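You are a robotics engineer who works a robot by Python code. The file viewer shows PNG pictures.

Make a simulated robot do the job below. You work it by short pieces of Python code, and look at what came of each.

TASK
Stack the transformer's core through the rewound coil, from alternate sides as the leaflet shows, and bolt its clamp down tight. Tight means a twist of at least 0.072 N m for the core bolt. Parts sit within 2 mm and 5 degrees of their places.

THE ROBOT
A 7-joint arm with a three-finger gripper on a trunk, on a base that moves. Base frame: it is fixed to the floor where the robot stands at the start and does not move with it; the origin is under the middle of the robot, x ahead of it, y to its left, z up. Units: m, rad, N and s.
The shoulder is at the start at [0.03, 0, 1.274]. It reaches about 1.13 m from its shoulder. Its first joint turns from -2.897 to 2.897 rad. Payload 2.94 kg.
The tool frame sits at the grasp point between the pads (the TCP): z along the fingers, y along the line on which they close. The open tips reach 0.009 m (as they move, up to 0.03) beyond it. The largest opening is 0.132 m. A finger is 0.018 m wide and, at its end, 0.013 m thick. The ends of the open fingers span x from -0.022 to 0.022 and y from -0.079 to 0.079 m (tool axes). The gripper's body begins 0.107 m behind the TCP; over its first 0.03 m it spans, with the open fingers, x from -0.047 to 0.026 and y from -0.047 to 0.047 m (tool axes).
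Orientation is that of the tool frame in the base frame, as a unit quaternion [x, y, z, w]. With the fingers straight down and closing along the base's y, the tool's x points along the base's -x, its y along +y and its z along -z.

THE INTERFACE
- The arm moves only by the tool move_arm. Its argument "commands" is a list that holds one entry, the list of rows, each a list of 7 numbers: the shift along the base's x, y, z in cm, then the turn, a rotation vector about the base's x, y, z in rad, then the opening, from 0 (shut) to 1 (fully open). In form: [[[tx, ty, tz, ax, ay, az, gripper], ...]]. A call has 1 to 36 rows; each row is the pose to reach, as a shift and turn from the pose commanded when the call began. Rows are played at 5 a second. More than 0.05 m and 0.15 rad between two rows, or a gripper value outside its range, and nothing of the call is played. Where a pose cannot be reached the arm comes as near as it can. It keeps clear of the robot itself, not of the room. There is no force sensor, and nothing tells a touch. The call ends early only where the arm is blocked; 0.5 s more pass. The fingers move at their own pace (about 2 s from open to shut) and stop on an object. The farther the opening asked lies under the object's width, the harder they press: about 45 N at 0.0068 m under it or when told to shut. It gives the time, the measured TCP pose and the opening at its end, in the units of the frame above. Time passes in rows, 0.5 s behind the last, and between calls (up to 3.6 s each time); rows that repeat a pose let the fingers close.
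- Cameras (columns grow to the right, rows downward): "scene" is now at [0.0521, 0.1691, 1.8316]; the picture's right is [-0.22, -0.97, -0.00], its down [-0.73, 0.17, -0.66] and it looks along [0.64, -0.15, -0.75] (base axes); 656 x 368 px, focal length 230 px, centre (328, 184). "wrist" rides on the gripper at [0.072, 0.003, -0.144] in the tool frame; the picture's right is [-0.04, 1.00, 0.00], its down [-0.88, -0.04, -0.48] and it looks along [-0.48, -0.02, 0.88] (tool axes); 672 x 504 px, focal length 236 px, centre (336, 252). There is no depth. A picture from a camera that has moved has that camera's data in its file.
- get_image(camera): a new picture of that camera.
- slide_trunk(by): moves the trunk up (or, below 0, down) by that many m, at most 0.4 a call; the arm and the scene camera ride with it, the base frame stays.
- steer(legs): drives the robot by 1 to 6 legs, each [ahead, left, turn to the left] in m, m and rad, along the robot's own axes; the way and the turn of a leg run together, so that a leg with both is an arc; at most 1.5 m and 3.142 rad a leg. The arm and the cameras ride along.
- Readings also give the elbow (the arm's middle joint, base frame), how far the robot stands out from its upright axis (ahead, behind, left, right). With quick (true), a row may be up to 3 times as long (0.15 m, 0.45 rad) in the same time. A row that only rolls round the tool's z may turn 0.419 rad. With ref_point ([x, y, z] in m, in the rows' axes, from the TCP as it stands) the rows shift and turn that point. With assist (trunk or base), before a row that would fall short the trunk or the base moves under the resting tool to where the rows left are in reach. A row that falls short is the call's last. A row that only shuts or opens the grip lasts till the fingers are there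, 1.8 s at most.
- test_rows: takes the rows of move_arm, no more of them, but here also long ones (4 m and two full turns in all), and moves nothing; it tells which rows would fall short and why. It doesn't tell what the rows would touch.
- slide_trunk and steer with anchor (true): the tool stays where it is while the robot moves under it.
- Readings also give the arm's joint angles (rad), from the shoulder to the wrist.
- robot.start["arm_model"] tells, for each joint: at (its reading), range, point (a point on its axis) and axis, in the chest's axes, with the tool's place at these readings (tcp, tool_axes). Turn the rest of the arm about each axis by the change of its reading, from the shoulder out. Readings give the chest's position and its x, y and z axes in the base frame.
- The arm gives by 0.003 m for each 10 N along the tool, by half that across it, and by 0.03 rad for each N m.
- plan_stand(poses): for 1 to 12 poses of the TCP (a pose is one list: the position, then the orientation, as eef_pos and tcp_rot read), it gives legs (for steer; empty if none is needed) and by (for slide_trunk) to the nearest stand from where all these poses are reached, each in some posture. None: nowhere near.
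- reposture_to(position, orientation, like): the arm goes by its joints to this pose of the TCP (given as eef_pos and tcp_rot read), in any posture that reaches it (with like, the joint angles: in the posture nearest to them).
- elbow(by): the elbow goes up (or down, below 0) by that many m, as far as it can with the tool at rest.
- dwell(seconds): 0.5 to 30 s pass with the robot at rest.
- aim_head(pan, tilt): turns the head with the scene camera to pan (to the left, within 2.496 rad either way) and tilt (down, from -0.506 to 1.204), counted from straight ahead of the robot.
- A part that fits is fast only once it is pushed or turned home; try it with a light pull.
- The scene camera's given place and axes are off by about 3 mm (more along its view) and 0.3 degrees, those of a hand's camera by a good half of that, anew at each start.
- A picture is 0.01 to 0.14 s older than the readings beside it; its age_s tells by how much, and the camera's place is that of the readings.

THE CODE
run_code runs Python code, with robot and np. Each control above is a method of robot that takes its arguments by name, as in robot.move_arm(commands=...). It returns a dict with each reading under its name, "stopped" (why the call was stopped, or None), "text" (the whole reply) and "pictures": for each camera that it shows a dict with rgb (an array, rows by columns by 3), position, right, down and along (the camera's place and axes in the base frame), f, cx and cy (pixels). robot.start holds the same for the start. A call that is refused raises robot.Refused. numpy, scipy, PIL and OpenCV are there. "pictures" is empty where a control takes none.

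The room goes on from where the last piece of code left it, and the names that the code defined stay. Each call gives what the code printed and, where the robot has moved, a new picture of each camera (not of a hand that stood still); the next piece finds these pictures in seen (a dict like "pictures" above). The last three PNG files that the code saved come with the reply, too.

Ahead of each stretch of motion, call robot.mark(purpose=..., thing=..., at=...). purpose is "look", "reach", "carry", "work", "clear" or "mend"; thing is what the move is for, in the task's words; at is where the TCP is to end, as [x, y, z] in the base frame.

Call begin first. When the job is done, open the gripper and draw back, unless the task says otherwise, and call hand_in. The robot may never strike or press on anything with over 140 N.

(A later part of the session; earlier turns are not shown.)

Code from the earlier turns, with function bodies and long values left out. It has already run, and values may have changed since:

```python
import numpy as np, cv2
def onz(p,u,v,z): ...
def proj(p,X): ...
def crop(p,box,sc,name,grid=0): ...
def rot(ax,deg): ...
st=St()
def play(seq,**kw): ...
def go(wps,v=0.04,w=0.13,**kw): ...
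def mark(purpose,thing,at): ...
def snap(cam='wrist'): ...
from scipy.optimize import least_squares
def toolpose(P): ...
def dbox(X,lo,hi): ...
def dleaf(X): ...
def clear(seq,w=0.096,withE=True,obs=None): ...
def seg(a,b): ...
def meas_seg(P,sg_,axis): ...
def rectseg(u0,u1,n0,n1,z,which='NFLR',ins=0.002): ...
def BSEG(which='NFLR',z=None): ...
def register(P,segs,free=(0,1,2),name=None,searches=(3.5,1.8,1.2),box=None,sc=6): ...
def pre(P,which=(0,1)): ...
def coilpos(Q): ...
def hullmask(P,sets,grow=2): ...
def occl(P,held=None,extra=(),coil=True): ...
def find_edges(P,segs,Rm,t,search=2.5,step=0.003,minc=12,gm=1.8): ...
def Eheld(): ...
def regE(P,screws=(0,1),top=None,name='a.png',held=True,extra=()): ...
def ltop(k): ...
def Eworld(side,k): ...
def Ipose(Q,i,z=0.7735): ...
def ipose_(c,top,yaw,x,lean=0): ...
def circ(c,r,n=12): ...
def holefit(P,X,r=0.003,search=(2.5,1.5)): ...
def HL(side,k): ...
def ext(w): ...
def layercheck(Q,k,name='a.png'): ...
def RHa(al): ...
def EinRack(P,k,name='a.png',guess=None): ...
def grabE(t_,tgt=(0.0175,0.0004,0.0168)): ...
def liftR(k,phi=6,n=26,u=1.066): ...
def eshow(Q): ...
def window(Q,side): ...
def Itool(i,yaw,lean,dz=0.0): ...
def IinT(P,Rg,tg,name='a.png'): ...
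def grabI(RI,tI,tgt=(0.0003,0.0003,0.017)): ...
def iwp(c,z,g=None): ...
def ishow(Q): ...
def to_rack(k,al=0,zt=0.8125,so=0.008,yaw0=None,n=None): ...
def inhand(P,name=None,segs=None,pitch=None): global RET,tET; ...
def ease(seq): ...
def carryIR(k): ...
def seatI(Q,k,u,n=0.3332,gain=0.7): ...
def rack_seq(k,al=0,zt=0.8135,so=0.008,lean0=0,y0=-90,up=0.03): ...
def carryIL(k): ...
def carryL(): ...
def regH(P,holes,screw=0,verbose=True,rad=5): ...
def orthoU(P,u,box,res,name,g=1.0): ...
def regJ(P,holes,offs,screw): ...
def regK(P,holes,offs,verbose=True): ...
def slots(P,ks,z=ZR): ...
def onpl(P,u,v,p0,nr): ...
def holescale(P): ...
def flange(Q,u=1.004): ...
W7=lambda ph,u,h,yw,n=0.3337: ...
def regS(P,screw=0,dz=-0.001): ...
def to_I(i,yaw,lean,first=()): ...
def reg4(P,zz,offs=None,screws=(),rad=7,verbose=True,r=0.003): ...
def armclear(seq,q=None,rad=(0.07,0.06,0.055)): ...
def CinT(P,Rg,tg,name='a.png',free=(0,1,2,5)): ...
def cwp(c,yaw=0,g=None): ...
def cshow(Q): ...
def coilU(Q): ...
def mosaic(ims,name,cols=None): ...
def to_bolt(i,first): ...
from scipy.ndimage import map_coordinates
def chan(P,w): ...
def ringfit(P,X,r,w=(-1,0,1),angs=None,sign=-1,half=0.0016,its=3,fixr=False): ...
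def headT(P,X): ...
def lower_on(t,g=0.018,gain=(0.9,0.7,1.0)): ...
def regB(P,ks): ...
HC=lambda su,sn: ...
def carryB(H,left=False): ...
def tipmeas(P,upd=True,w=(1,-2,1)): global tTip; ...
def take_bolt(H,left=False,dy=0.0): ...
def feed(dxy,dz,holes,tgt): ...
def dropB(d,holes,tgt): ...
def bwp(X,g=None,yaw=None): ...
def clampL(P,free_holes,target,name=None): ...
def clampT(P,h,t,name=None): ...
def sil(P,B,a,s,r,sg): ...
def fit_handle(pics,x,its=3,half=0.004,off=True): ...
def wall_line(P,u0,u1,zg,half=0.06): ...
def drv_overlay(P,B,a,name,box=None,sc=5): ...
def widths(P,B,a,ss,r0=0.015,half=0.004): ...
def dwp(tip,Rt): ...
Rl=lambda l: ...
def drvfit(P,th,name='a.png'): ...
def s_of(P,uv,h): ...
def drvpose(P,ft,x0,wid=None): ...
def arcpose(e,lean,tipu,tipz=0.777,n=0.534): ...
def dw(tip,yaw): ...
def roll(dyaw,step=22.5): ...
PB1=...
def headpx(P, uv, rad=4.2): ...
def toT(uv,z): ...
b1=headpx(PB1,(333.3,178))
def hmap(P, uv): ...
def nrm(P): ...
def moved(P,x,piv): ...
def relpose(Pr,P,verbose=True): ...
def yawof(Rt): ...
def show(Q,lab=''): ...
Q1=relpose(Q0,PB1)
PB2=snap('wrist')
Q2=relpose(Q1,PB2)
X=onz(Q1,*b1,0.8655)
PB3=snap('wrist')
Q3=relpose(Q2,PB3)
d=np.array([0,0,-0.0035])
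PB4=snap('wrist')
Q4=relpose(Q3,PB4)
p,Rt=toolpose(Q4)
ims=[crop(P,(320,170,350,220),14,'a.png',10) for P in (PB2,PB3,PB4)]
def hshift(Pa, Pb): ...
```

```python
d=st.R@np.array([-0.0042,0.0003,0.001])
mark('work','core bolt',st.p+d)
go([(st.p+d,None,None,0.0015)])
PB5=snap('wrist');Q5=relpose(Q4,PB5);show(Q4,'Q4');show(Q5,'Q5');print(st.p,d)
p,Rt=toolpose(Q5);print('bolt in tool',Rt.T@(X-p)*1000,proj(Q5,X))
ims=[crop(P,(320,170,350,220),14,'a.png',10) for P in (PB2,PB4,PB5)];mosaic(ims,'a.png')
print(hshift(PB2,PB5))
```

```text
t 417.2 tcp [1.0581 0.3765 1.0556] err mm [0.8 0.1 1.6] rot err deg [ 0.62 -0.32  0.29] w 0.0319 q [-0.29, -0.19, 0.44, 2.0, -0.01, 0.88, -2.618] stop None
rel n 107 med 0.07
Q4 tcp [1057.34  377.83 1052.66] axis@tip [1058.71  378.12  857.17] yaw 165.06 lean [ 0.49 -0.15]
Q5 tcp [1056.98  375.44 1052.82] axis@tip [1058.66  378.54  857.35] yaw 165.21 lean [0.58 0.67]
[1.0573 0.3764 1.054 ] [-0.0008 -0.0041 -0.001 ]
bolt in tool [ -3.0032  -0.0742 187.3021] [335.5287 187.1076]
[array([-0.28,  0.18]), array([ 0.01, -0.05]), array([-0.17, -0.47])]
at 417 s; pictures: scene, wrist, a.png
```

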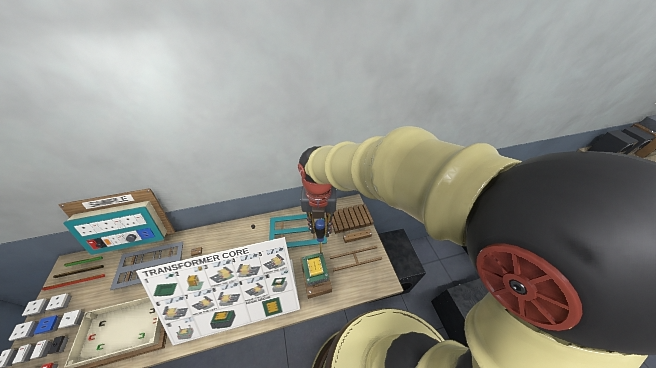

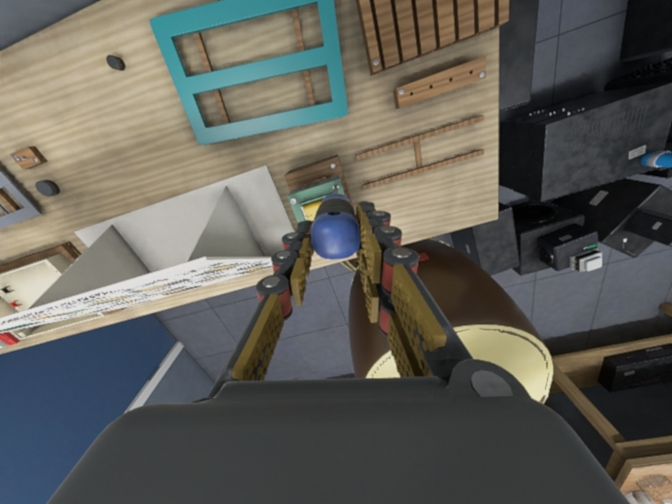

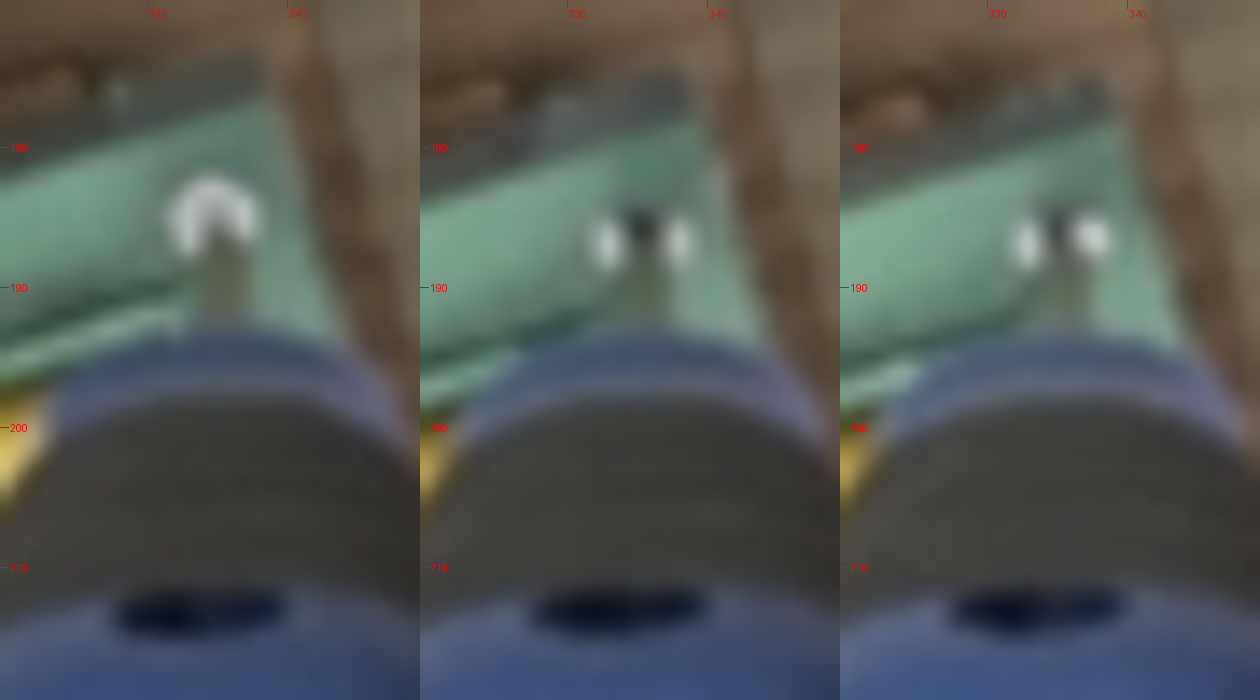

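```python
d=st.R@np.array([-0.004,0.0,0.0])
mark('work','core bolt',st.p+d)
go([(st.p+d,None,None,0.0015)])
PB6=snap('wrist');Q6=relpose(Q5,PB6);show(Q5,'Q5');show(Q6,'Q6');print(st.p,d)
p,Rt=toolpose(Q6);print('bolt in tool',Rt.T@(X-p)*1000,proj(Q6,X))
ims=[crop(P,(320,170,350,220),14,'a.png',10) for P in (PB2,PB5,PB6)];mosaic(ims,'a.png')
print(hshift(PB2,PB6))
```

```text
t 418.1 tcp [1.0554 0.3738 1.0553] err mm [-0.8  1.3  1.3] rot err deg [ 1.03 -0.33  0.24] w 0.0319 q [-0.297, -0.202, 0.442, 2.011, -0.012, 0.874, -2.609] stop None
rel n 98 med 0.08
Q5 tcp [1056.98  375.44 1052.82] axis@tip [1058.66  378.54  857.35] yaw 165.21 lean [0.58 0.67]
Q6 tcp [1055.62  372.07 1053.17] axis@tip [1057.45  375.8   857.71] yaw 165.23 lean [0.63 0.86]
[1.0563 0.3726 1.054 ] [-0.001  -0.0039  0.    ]
bolt in tool [ -0.0241   0.3911 187.7013] [335.7539 184.8534]
[array([ 0.23, -0.42]), array([-0.03,  0.26]), array([-0.13,  0.07])]
at 418 s; pictures: scene, wrist, a.png
```

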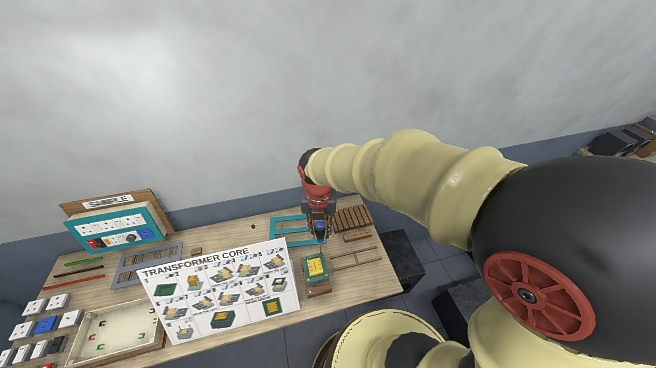

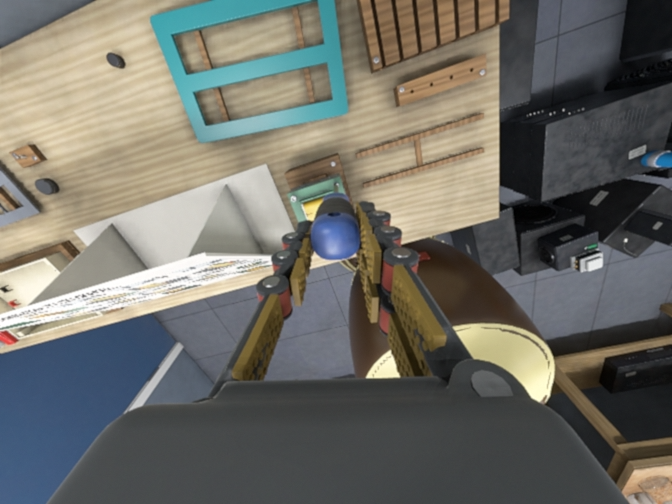

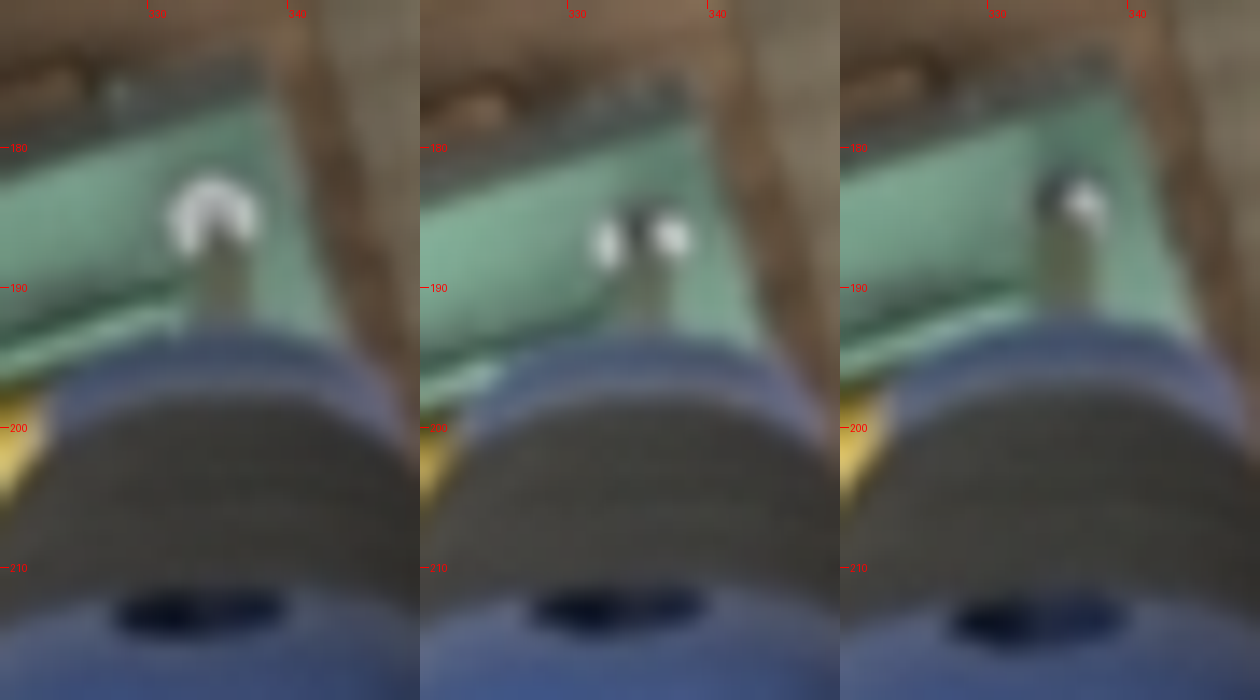

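```python
pB=np.array([1.0567,0.3753,1.054])
mark('work','core bolt',pB)
seq=[(pB,st.R,st.g)];seq+=[(pB,rot('z',-20*(i+1))@st.R,st.g) for i in range(5)]
play(seq)
PB7=snap('wrist');show(PB7)
ims=[crop(P,(320,170,350,220),14,'a.png',10) for P in (PB2,PB6,PB7)];mosaic(ims,'a.png')
print(hshift(PB6,PB7))
```

```text
t 419.7 tcp [1.0558 0.3736 1.0556] err mm [-0.9 -1.7  1.6] rot err deg [-0.08 -0.58  0.09] w 0.0319 q [-0.297, -0.188, 0.445, 1.995, -0.012, 0.892, -0.862] stop None
 tcp [1056.03  374.68 1055.38] axis@tip [1059.19  374.49  859.91] yaw 65.03 lean [ 0.68 -0.1 ]
[array([ 0.19, -0.01]), array([-0.14,  0.13]), array([-0.04, -0.01])]
at 420 s; pictures: scene, wrist, a.png
```

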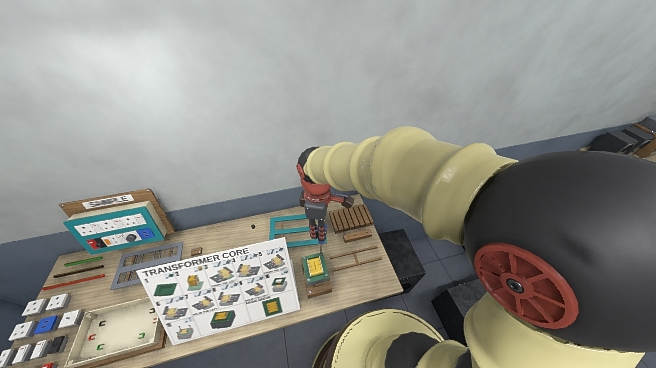

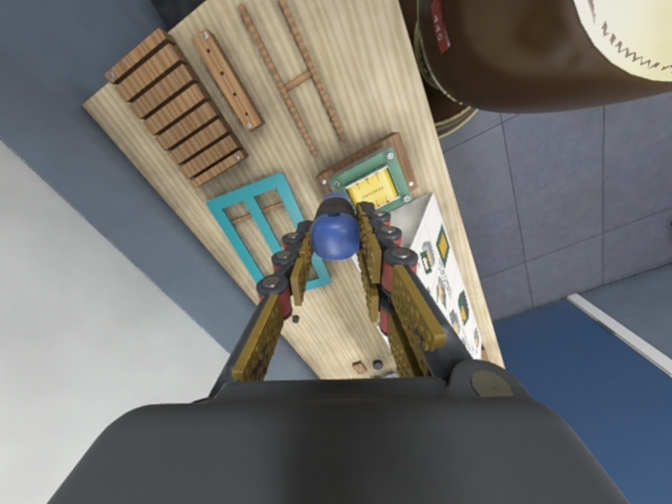

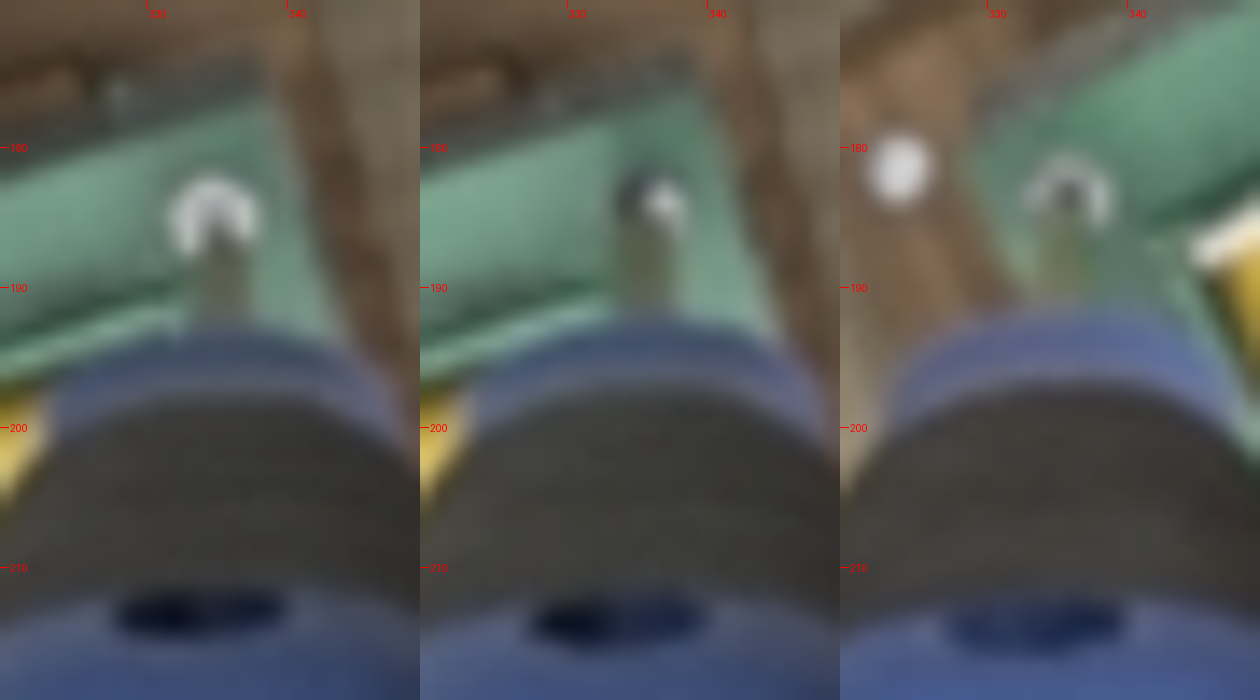

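```python
mark('work','core bolt',pB)
play(roll(-100,20));PB8=snap('wrist');show(PB8)
if abs(st.r['width']-0.0319)<0.0004:
    play(roll(-100,20));PB9=snap('wrist');show(PB9)
ims=[crop(P,(320,170,350,220),14,'a.png',10) for P in (PB7,PB8,PB9)];mosaic(ims,'a.png')
print(hshift(PB6,PB8),hshift(PB6,PB9))
```

```text
t 421.2 tcp [1.0567 0.3764 1.0555] err mm [-0.   1.1  1.5] rot err deg [-0.4   0.09 -0.19] w 0.0319 q [-0.284, -0.188, 0.449, 1.99, 0.005, 0.895, 0.864] stop None
 tcp [1058.1   373.29 1055.25] axis@tip [1057.46  371.05  859.76] yaw -35.29 lean [-0.19 -0.4 ]
t 422.6 tcp [1.0566 0.374  1.0548] err mm [-0.1 -1.3  0.8] rot err deg [ 0.35  0.08 -0.34] w 0.0319 q [-0.29, -0.201, 0.454, 1.998, 0.0, 0.881, 2.62] stop None
 tcp [1057.05  372.   1055.35] axis@tip [1055.74  373.35  859.86] yaw -135.26 lean [-0.14  0.35]
[array([-0.29,  0.02]), array([0.02, 0.01]), array([-0.11,  0.  ])] [array([-0.88,  0.07]), array([0.26, 0.18]), array([-0.13, -0.  ])]
at 423 s; pictures: scene, wrist, a.png
```

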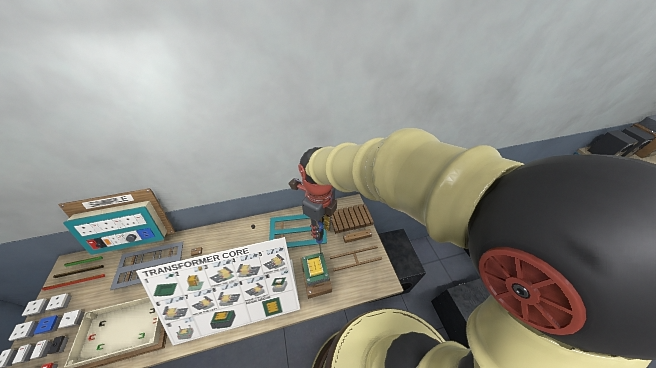

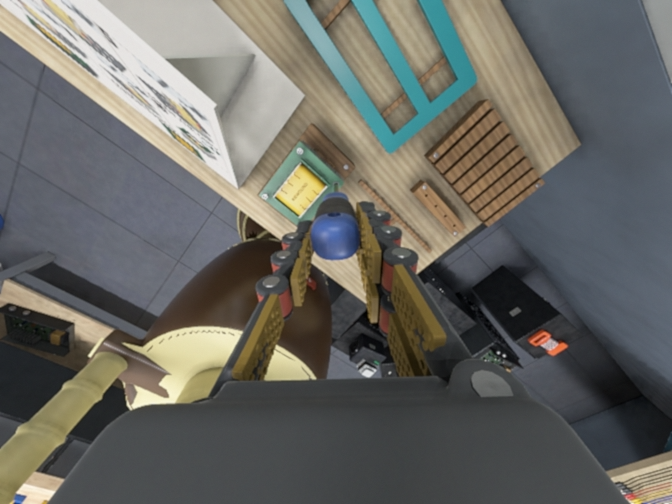

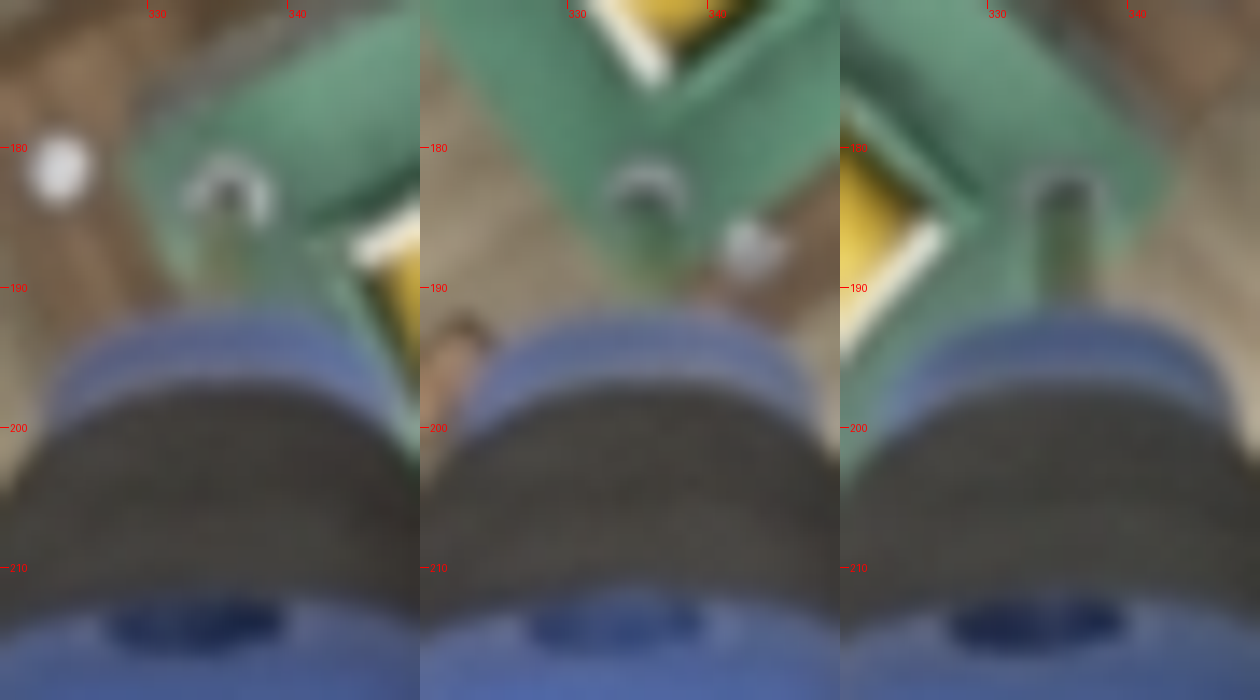

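```python
pU=pB+[0,0,0.009]
mark('work','core bolt',pU)
go([(pU,None,None,0.005)]);PB10=snap('wrist');Q10=relpose(PB9,PB10);show(PB9,'pressed');show(Q10,'lifted')
play(roll(270));PB11=snap('wrist');show(PB11)
ims=[crop(P,(320,170,350,220),14,'a.png',10) for P in (PB9,PB10,PB11)];mosaic(ims,'a.png')
print(hshift(PB6,PB10),hshift(PB6,PB11))
```

```text
t 423.4 tcp [1.0566 0.374  1.0623] err mm [-0.1 -1.3 -0.7] rot err deg [ 0.23 -0.03 -0.18] w 0.0319 q [-0.288, -0.204, 0.443, 1.991, 0.0, 0.904, 2.615] stop None
rel n 45 med 0.05
pressed tcp [1057.05  372.   1055.35] axis@tip [1055.74  373.35  859.86] yaw -135.26 lean [-0.14  0.35]
lifted tcp [1056.97  372.69 1063.02] axis@tip [1056.27  373.54  867.52] yaw -135.18 lean [0.04 0.21]
t 426.1 tcp [1.057  0.3745 1.0612] err mm [ 0.3 -0.8 -1.8] rot err deg [-0.04 -0.32 -0.16] w 0.0319 q [-0.291, -0.206, 0.45, 1.986, -0.005, 0.911, -2.091] stop None
 tcp [1055.77  374.04 1063.66] axis@tip [1057.14  374.48  868.16] yaw 134.80 lean [ 0.36 -0.12]
[array([-0.61, -0.02]), array([0.09, 0.21]), array([-0.02,  0.02])] [array([ 0.05, -0.06]), array([0.07, 0.18]), array([-0.02,  0.05])]
at 426 s; pictures: scene, wrist, a.png
```

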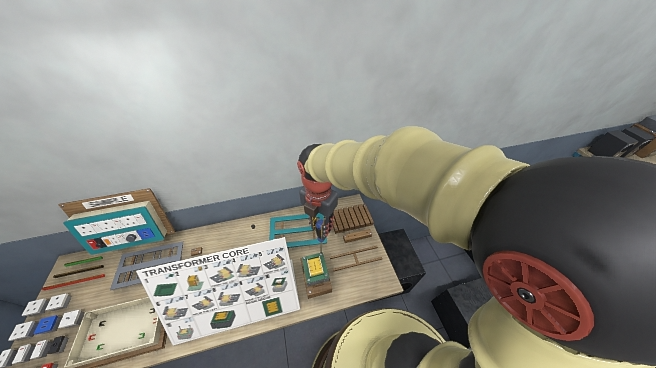

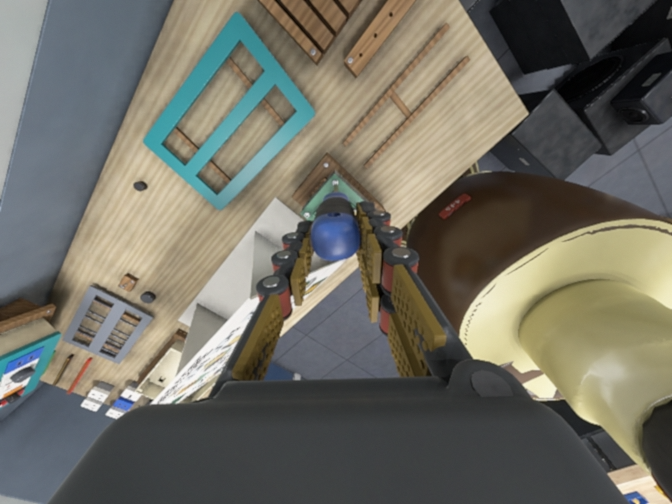

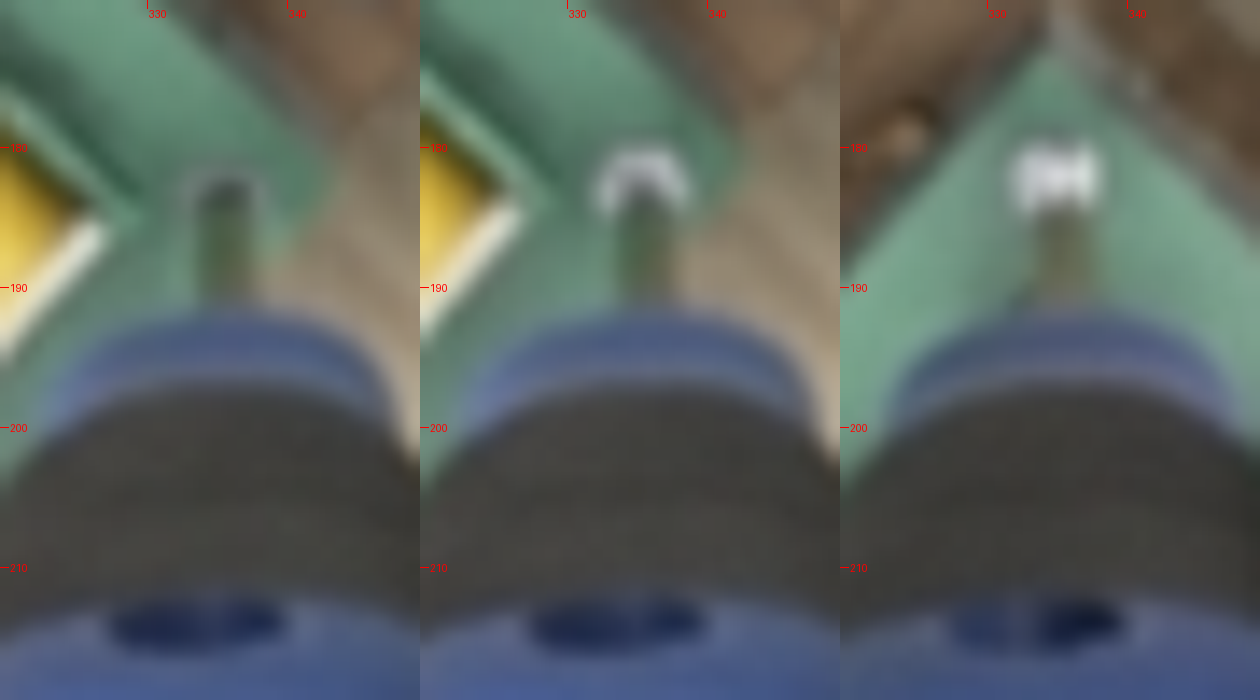

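```python
pB=pB+st.R@np.array([0.0005,-0.0003,0])+[0,0,-0.0015]
mark('work','core bolt',pB)
go([(pB+[0,0,0.005],None,None,0.006),(pB,None,None,0.006)]);PB12=snap('wrist');Q12=relpose(PB11,PB12);show(PB11,'lifted');show(Q12,'pressed')
play(roll(-270));PB13=snap('wrist');Q13=relpose(PB9,PB13);show(PB9,'end1');show(Q13,'end2')
ims=[crop(P,(320,170,350,220),14,'a.png',10) for P in (PB11,PB12,PB9,PB13)];mosaic(ims,'a.png')
print(hshift(PB9,PB13))
```

```text
t 427.0 tcp [1.0578 0.3745 1.0542] err mm [ 1.  -1.3  1.7] rot err deg [0.09 0.07 0.18] w 0.0319 q [-0.284, -0.199, 0.461, 1.988, 0.003, 0.888, -2.108] stop None
rel n 137 med 0.13
lifted tcp [1055.77  374.04 1063.66] axis@tip [1057.14  374.48  868.16] yaw 134.80 lean [ 0.36 -0.12]
pressed tcp [1056.55  375.38 1056.11] axis@tip [1056.6   376.02  860.61] yaw 135.17 lean [-0.03 -0.06]
t 429.8 tcp [1.0574 0.3759 1.0545] err mm [0.6 0.1 2. ] rot err deg [-0.1   0.13  0.24] w 0.0319 q [-0.284, -0.199, 0.468, 1.981, 0.005, 0.892, 2.602] stop None
rel n 45 med 0.06
end1 tcp [1057.05  372.   1055.35] axis@tip [1055.74  373.35  859.86] yaw -135.26 lean [-0.14  0.35]
end2 tcp [1056.83  373.96 1054.56] axis@tip [1055.51  373.48  859.06] yaw -134.82 lean [-0.14 -0.18]
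[array([0.03, 0.05]), array([ 0.01, -0.01]), array([-0.  ,  0.01])]
at 430 s; pictures: scene, wrist, a.png
```

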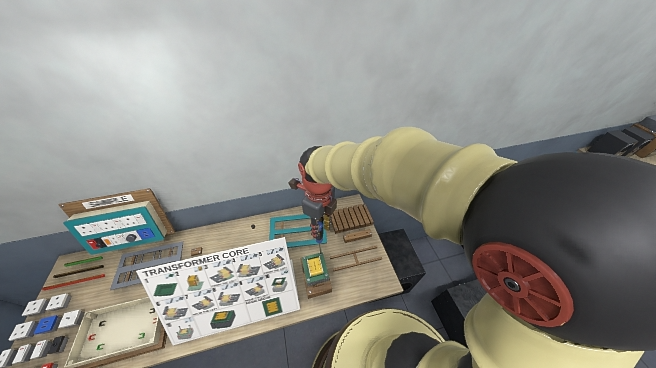

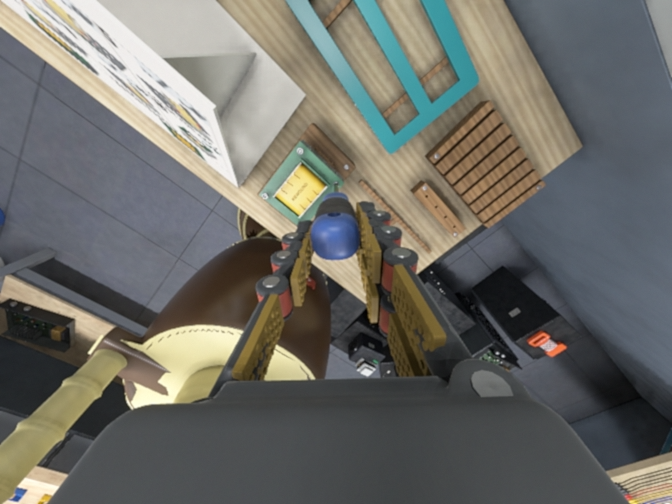

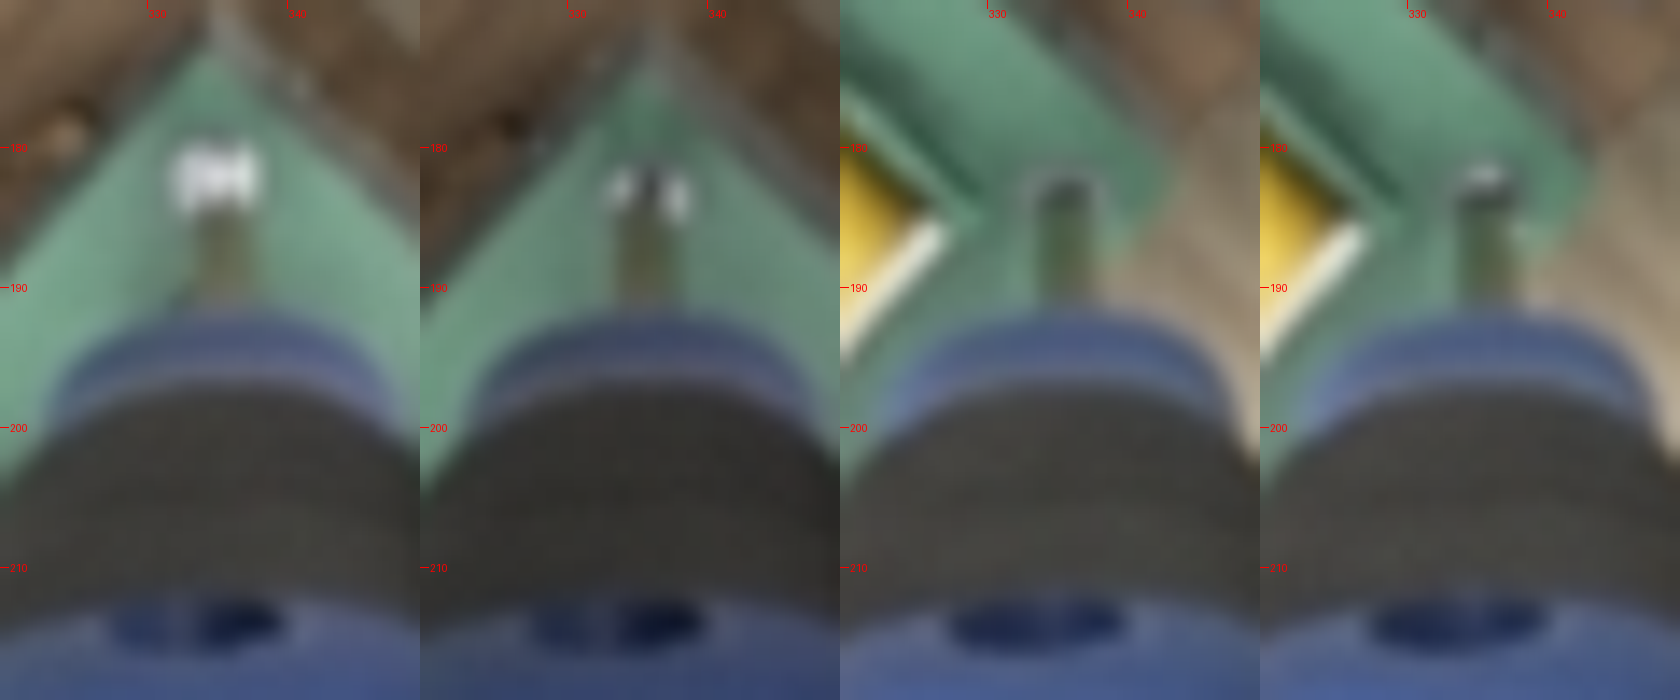

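```python
ENDS=[PB9,PB13];zs=[1.05535,1.05456]
def stroke(p,zup,zdn,ang=270,back=270):
    up=np.array([p[0],p[1],zup]);dn=np.array([p[0],p[1],zdn]);Ra=st.R.copy();Rb=rot('z',back)@Ra;g=st.g
    nb=int(np.ceil(back/22.5-1e-9));nf=int(np.ceil(ang/22.5-1e-9))
    seq=[(up,Ra,g),(up,Ra,g)][:1]+[(up,rot('z',back*(i+1)/nb)@Ra,g) for i in range(nb)]+[((up+dn)/2,Rb,g),(dn,Rb,g)]+[(dn,rot('z',-ang*(i+1)/nf)@Rb,g) for i in range(nf)]
    mark('work','core bolt',dn);return play(seq)
def after(ref,lab=''):
    P=snap('wrist');Q=relpose(ref,P,False);show(Q,lab);p,_=toolpose(Q);print('give mm %.2f'%((p[2]-st.p[2])*1000),'handle',hshift(ref,P));ENDS.append(P);zs.append(p[2])
    ims=[crop(P_,(316,172,356,222),9,'a.png',10) for P_ in ENDS[-4:]];mosaic(ims,'a.png');return Q
stroke(pB,1.0612,1.0505);after(PB9,'end3')
```

```text
t 435.7 tcp [1.0579 0.3747 1.0535] err mm [ 1.  -1.2  3. ] rot err deg [-0.11  0.01 -0.02] w 0.0319 q [-0.288, -0.204, 0.476, 1.976, 0.002, 0.892, 2.611] stop None
end3 tcp [1056.58  373.51 1053.98] axis@tip [1055.57  373.28  858.48] yaw -135.01 lean [-0.05 -0.11]
give mm 3.48 handle [array([0.04, 0.01]), array([-0.01,  0.02]), array([-0.04,  0.02])]
at 436 s; pictures: scene, wrist, a.png
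```

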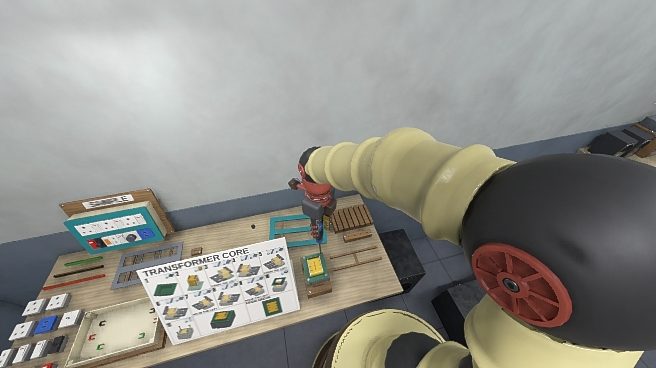

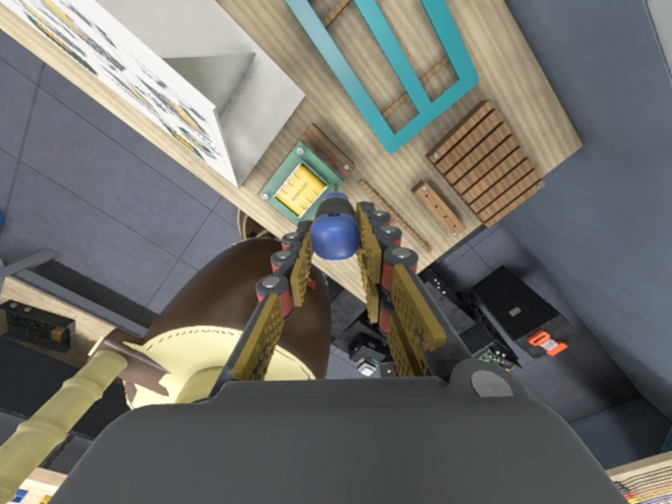

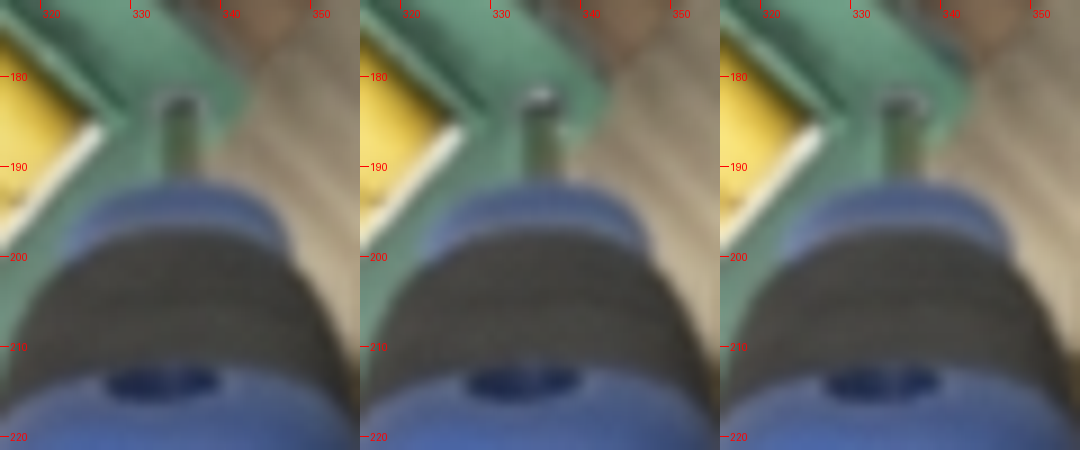

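```python
stroke(pB,zs[-1]+0.0065,zs[-1]-0.0041);after(PB9,'end4')
```

```text
t 441.5 tcp [1.0575 0.3747 1.0522] err mm [ 0.7 -1.2  2.3] rot err deg [-0.1   0.13 -0.02] w 0.0319 q [-0.284, -0.206, 0.483, 1.972, 0.005, 0.892, 2.606] stop None
end4 tcp [1056.88  373.54 1053.18] axis@tip [1055.46  373.41  857.68] yaw -135.03 lean [-0.17 -0.08]
give mm 3.31 handle [array([0.02, 0.03]), array([-0.03,  0.03]), array([-0.03,  0.03])]
at 441 s; pictures: scene, wrist, a.png
```

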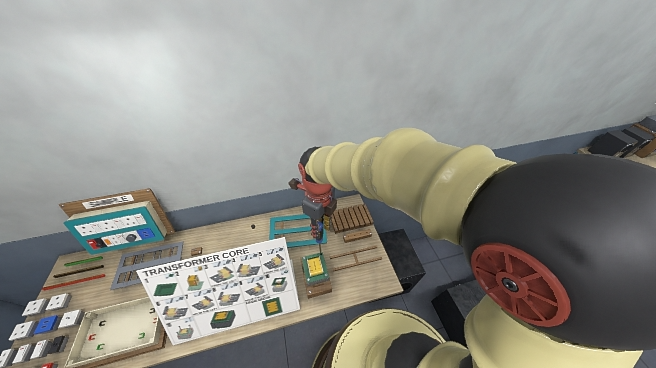

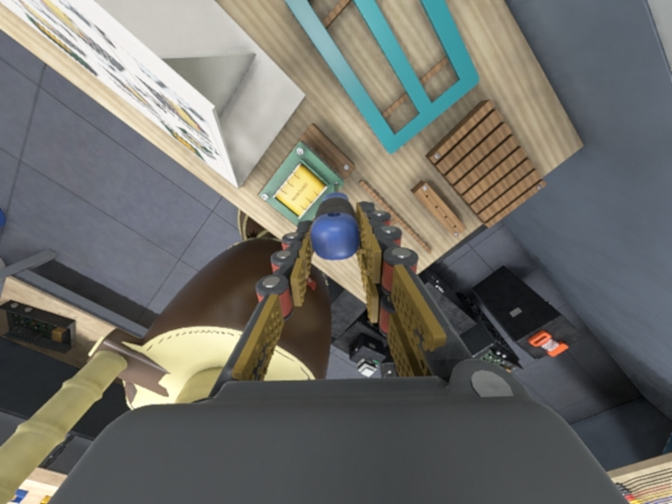

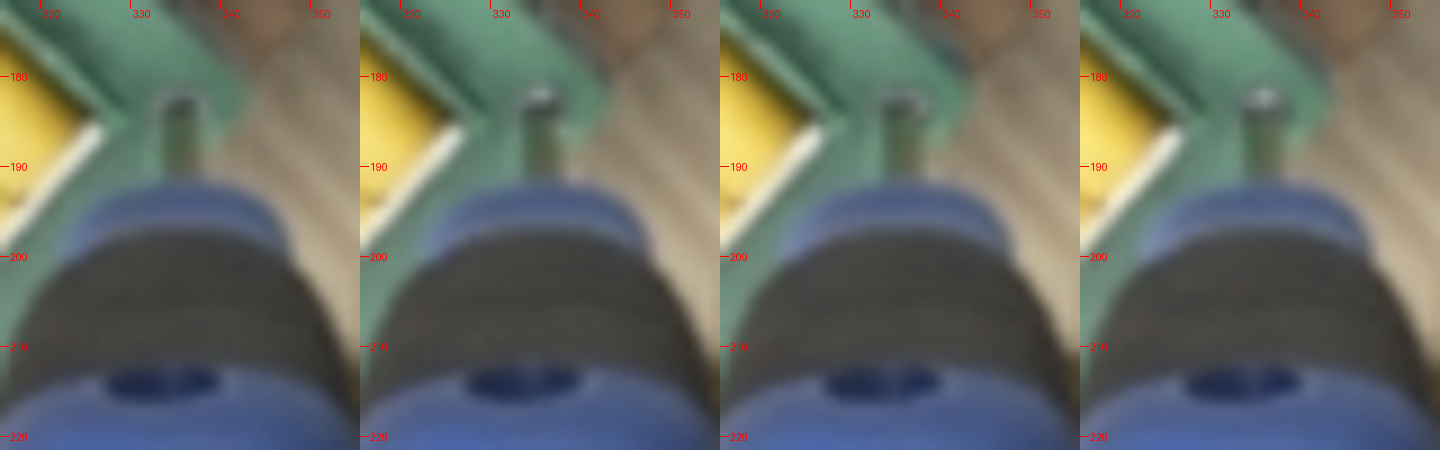

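```python
stroke(pB,zs[-1]+0.0065,zs[-1]-0.0043,ang=70)
Pa=snap('wrist');Qa=relpose(PB7,Pa);show(PB7,'ref65');show(Qa,'now');print(hshift(PB7,Pa))
ims=[crop(P_,(306,172,366,262),7,'a.png',10) for P_ in (PB7,Pa)];mosaic(ims,'a.png')
```

```text
t 445.7 tcp [1.0563 0.3742 1.0532] err mm [-0.5 -1.7  4.3] rot err deg [-0.09 -0.35 -0.16] w 0.0319 q [-0.291, -0.208, 0.487, 1.969, -0.007, 0.895, -0.867] stop None
rel n 170 med 0.05
ref65 tcp [1056.03  374.68 1055.38] axis@tip [1059.19  374.49  859.91] yaw 65.03 lean [ 0.68 -0.1 ]
now tcp [1057.12  375.17 1052.91] axis@tip [1059.53  374.69  857.43] yaw 64.92 lean [ 0.46 -0.19]
[array([0.07, 0.02]), array([-0.01,  0.02]), array([-0.  ,  0.03])]
at 446 s; pictures: scene, wrist, a.png
```

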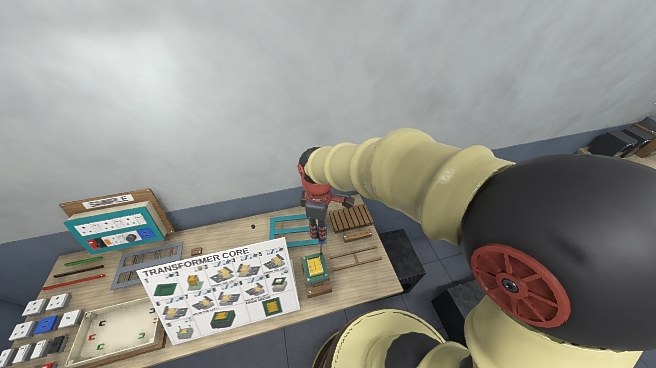

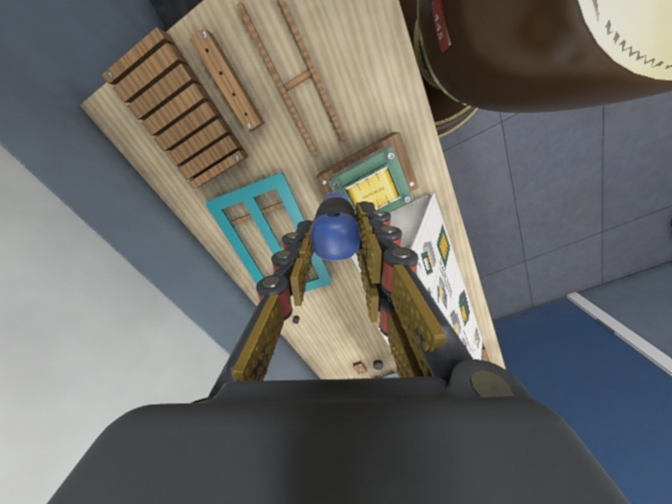

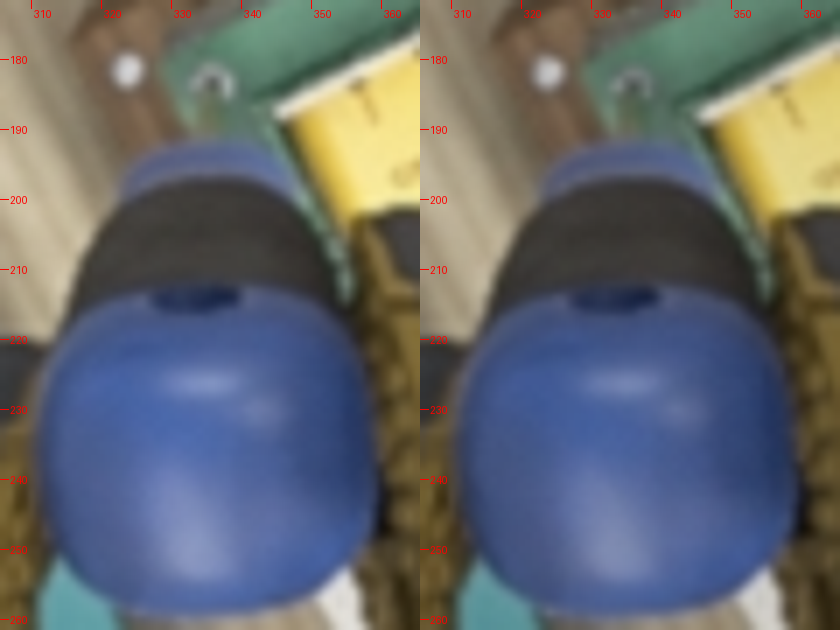

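```python
mark('work','core bolt',st.p)
play(roll(-100,20));Pb=snap('wrist');Qb=relpose(PB8,Pb);show(PB8,'ref-35');show(Qb,'now');hs=hshift(PB8,Pb);print(hs)
if abs(st.r['width']-0.0319)<0.0003 and abs(hs[1][0])<0.3 and abs(yawof(toolpose(Qb)[1])+35)<0.7:
    play(roll(-100,20));after(PB9,'end5')
```

```text
t 447.2 tcp [1.0576 0.3745 1.0511] err mm [ 0.8 -1.3  2.2] rot err deg [-0.4   0.25 -0.08] w 0.0319 q [-0.281, -0.208, 0.487, 1.97, 0.01, 0.895, 0.855] stop None
rel n 20 med 0.05
ref-35 tcp [1058.1   373.29 1055.25] axis@tip [1057.46  371.05  859.76] yaw -35.29 lean [-0.19 -0.4 ]
now tcp [1059.15  372.97 1052.87] axis@tip [1057.55  370.97  857.38] yaw -35.30 lean [-0.47 -0.33]
[array([0.04, 0.01]), array([0.01, 0.03]), array([-0.03,  0.04])]
t 448.5 tcp [1.059  0.3757 1.0533] err mm [ 2.1 -0.1  4.4] rot err deg [-0.19  0.37  0.24] w 0.0319 q [-0.279, -0.209, 0.487, 1.972, 0.012, 0.888, 2.592] stop None
end5 tcp [1057.9   373.56 1052.65] axis@tip [1055.57  373.36  857.16] yaw -134.84 lean [-0.43 -0.1 ]
give mm 3.77 handle [array([0.01, 0.03]), array([-0.04,  0.02]), array([-0.05,  0.04])]
at 449 s; pictures: scene, wrist, a.png
```

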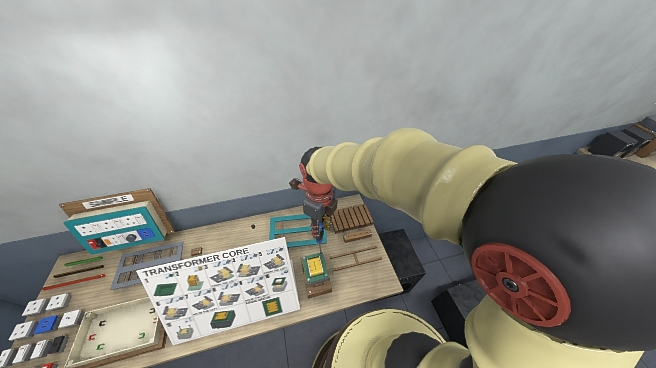

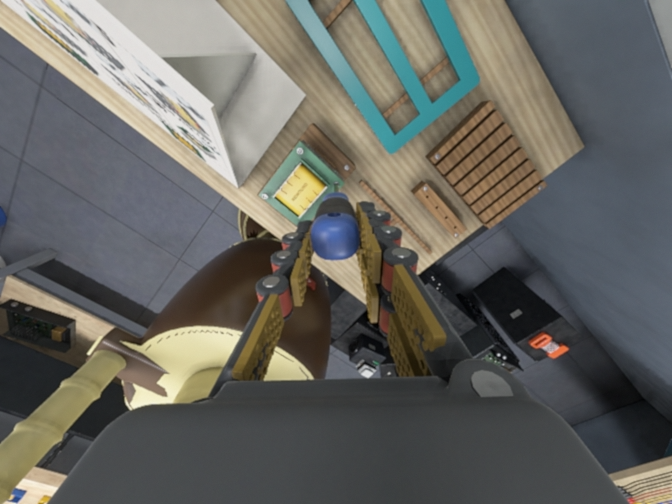

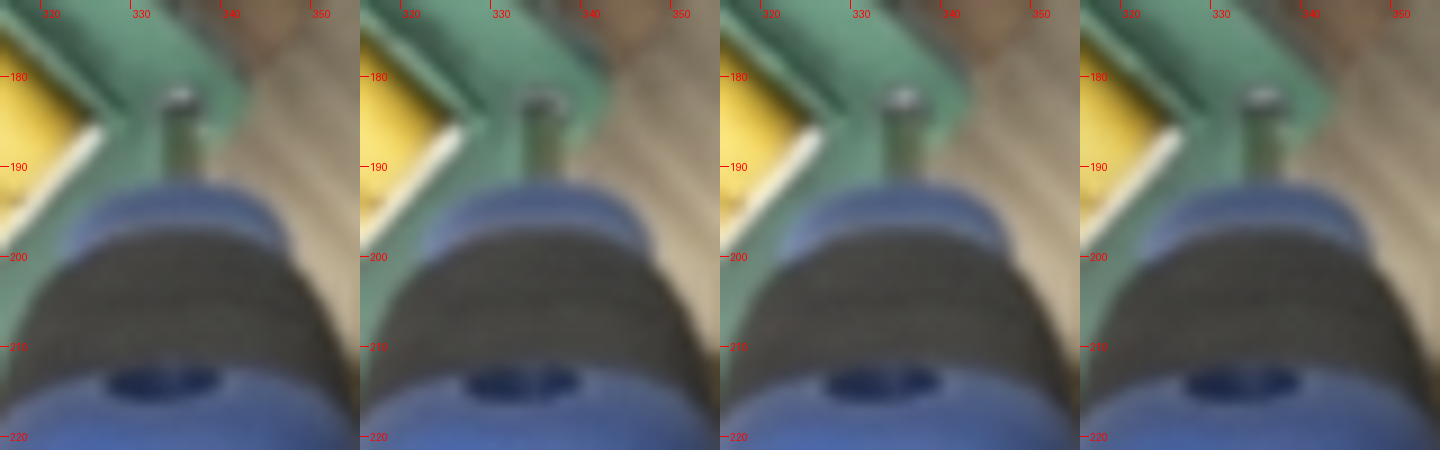

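```python
REFS={65:PB7,-35:PB8,-135:PB9}
LOG=[]
def chk(y,lab=''):
    P=snap('wrist');Q=relpose(REFS[y],P,False);p,Rt=toolpose(Q);hs=hshift(REFS[y],P);lag=yawof(Rt)-y
    print(lab,y,'z %.2f'%(p[2]*1000),'give %.2f'%((p[2]-st.p[2])*1000),'lag %.2f'%lag,'axis',((p+Rt@[0.0007,-0.0005,0.1955])*1000).round(1),'handle',np.round(hs,2).tolist(),'w',st.r['width']);LOG.append(P)
    return p[2],lag,hs[1][0],abs(st.r['width']-0.0319)<0.0003 and abs(hs[1][0])<0.3 and lag<0.7
def parts(p,zup,zdn):
    stroke(p,zup,zdn,ang=70);r=chk(65)
    for y in (-35,-135):
        if not r[3]: break
        play(roll(-100,20));r=chk(y)
    ims=[crop(P_,(316,172,356,222),9,'a.png',10) for P_ in LOG[-4:]];mosaic(ims,'a.png');return r
r=parts(pB,zs[-1]+0.0065,zs[-1]-0.0045);zs.append(r[0])
```

```text
t 452.7 tcp [1.0588 0.3757 1.0531] err mm [ 1.9 -0.2  5. ] rot err deg [-0.34 -0.14  0.19] w 0.0319 q [-0.286, -0.206, 0.489, 1.967, -0.002, 0.895, -0.881] stop None
 65 z 1052.23 give 4.08 lag 0.21 axis [1059.7  374.8  856.7] handle [[0.01, 0.14], [0.0, 0.01], [0.03, 0.02]] w 0.0319
t 454.2 tcp [1.0588 0.3757 1.0529] err mm [ 1.9 -0.2  4.8] rot err deg [-0.48  0.17  0.05] w 0.0319 q [-0.281, -0.204, 0.489, 1.965, 0.009, 0.897, 0.855] stop None
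 -35 z 1052.26 give 4.12 lag -0.21 axis [1057.6  371.   856.8] handle [[0.01, 0.0], [0.01, 0.03], [-0.06, 0.14]] w 0.0319
t 455.6 tcp [1.0564 0.3753 1.052 ] err mm [-0.4 -0.6  3.9] rot err deg [0.   0.   0.24] w 0.0319 q [-0.284, -0.208, 0.49, 1.969, 0.005, 0.888, 2.602] stop None
 -135 z 1052.08 give 3.93 lag 0.12 axis [1055.5  373.5  856.6] handle [[0.12, 0.09], [0.01, 0.02], [-0.03, 0.08]] w 0.0319
at 456 s; pictures: scene, wrist, a.png
```

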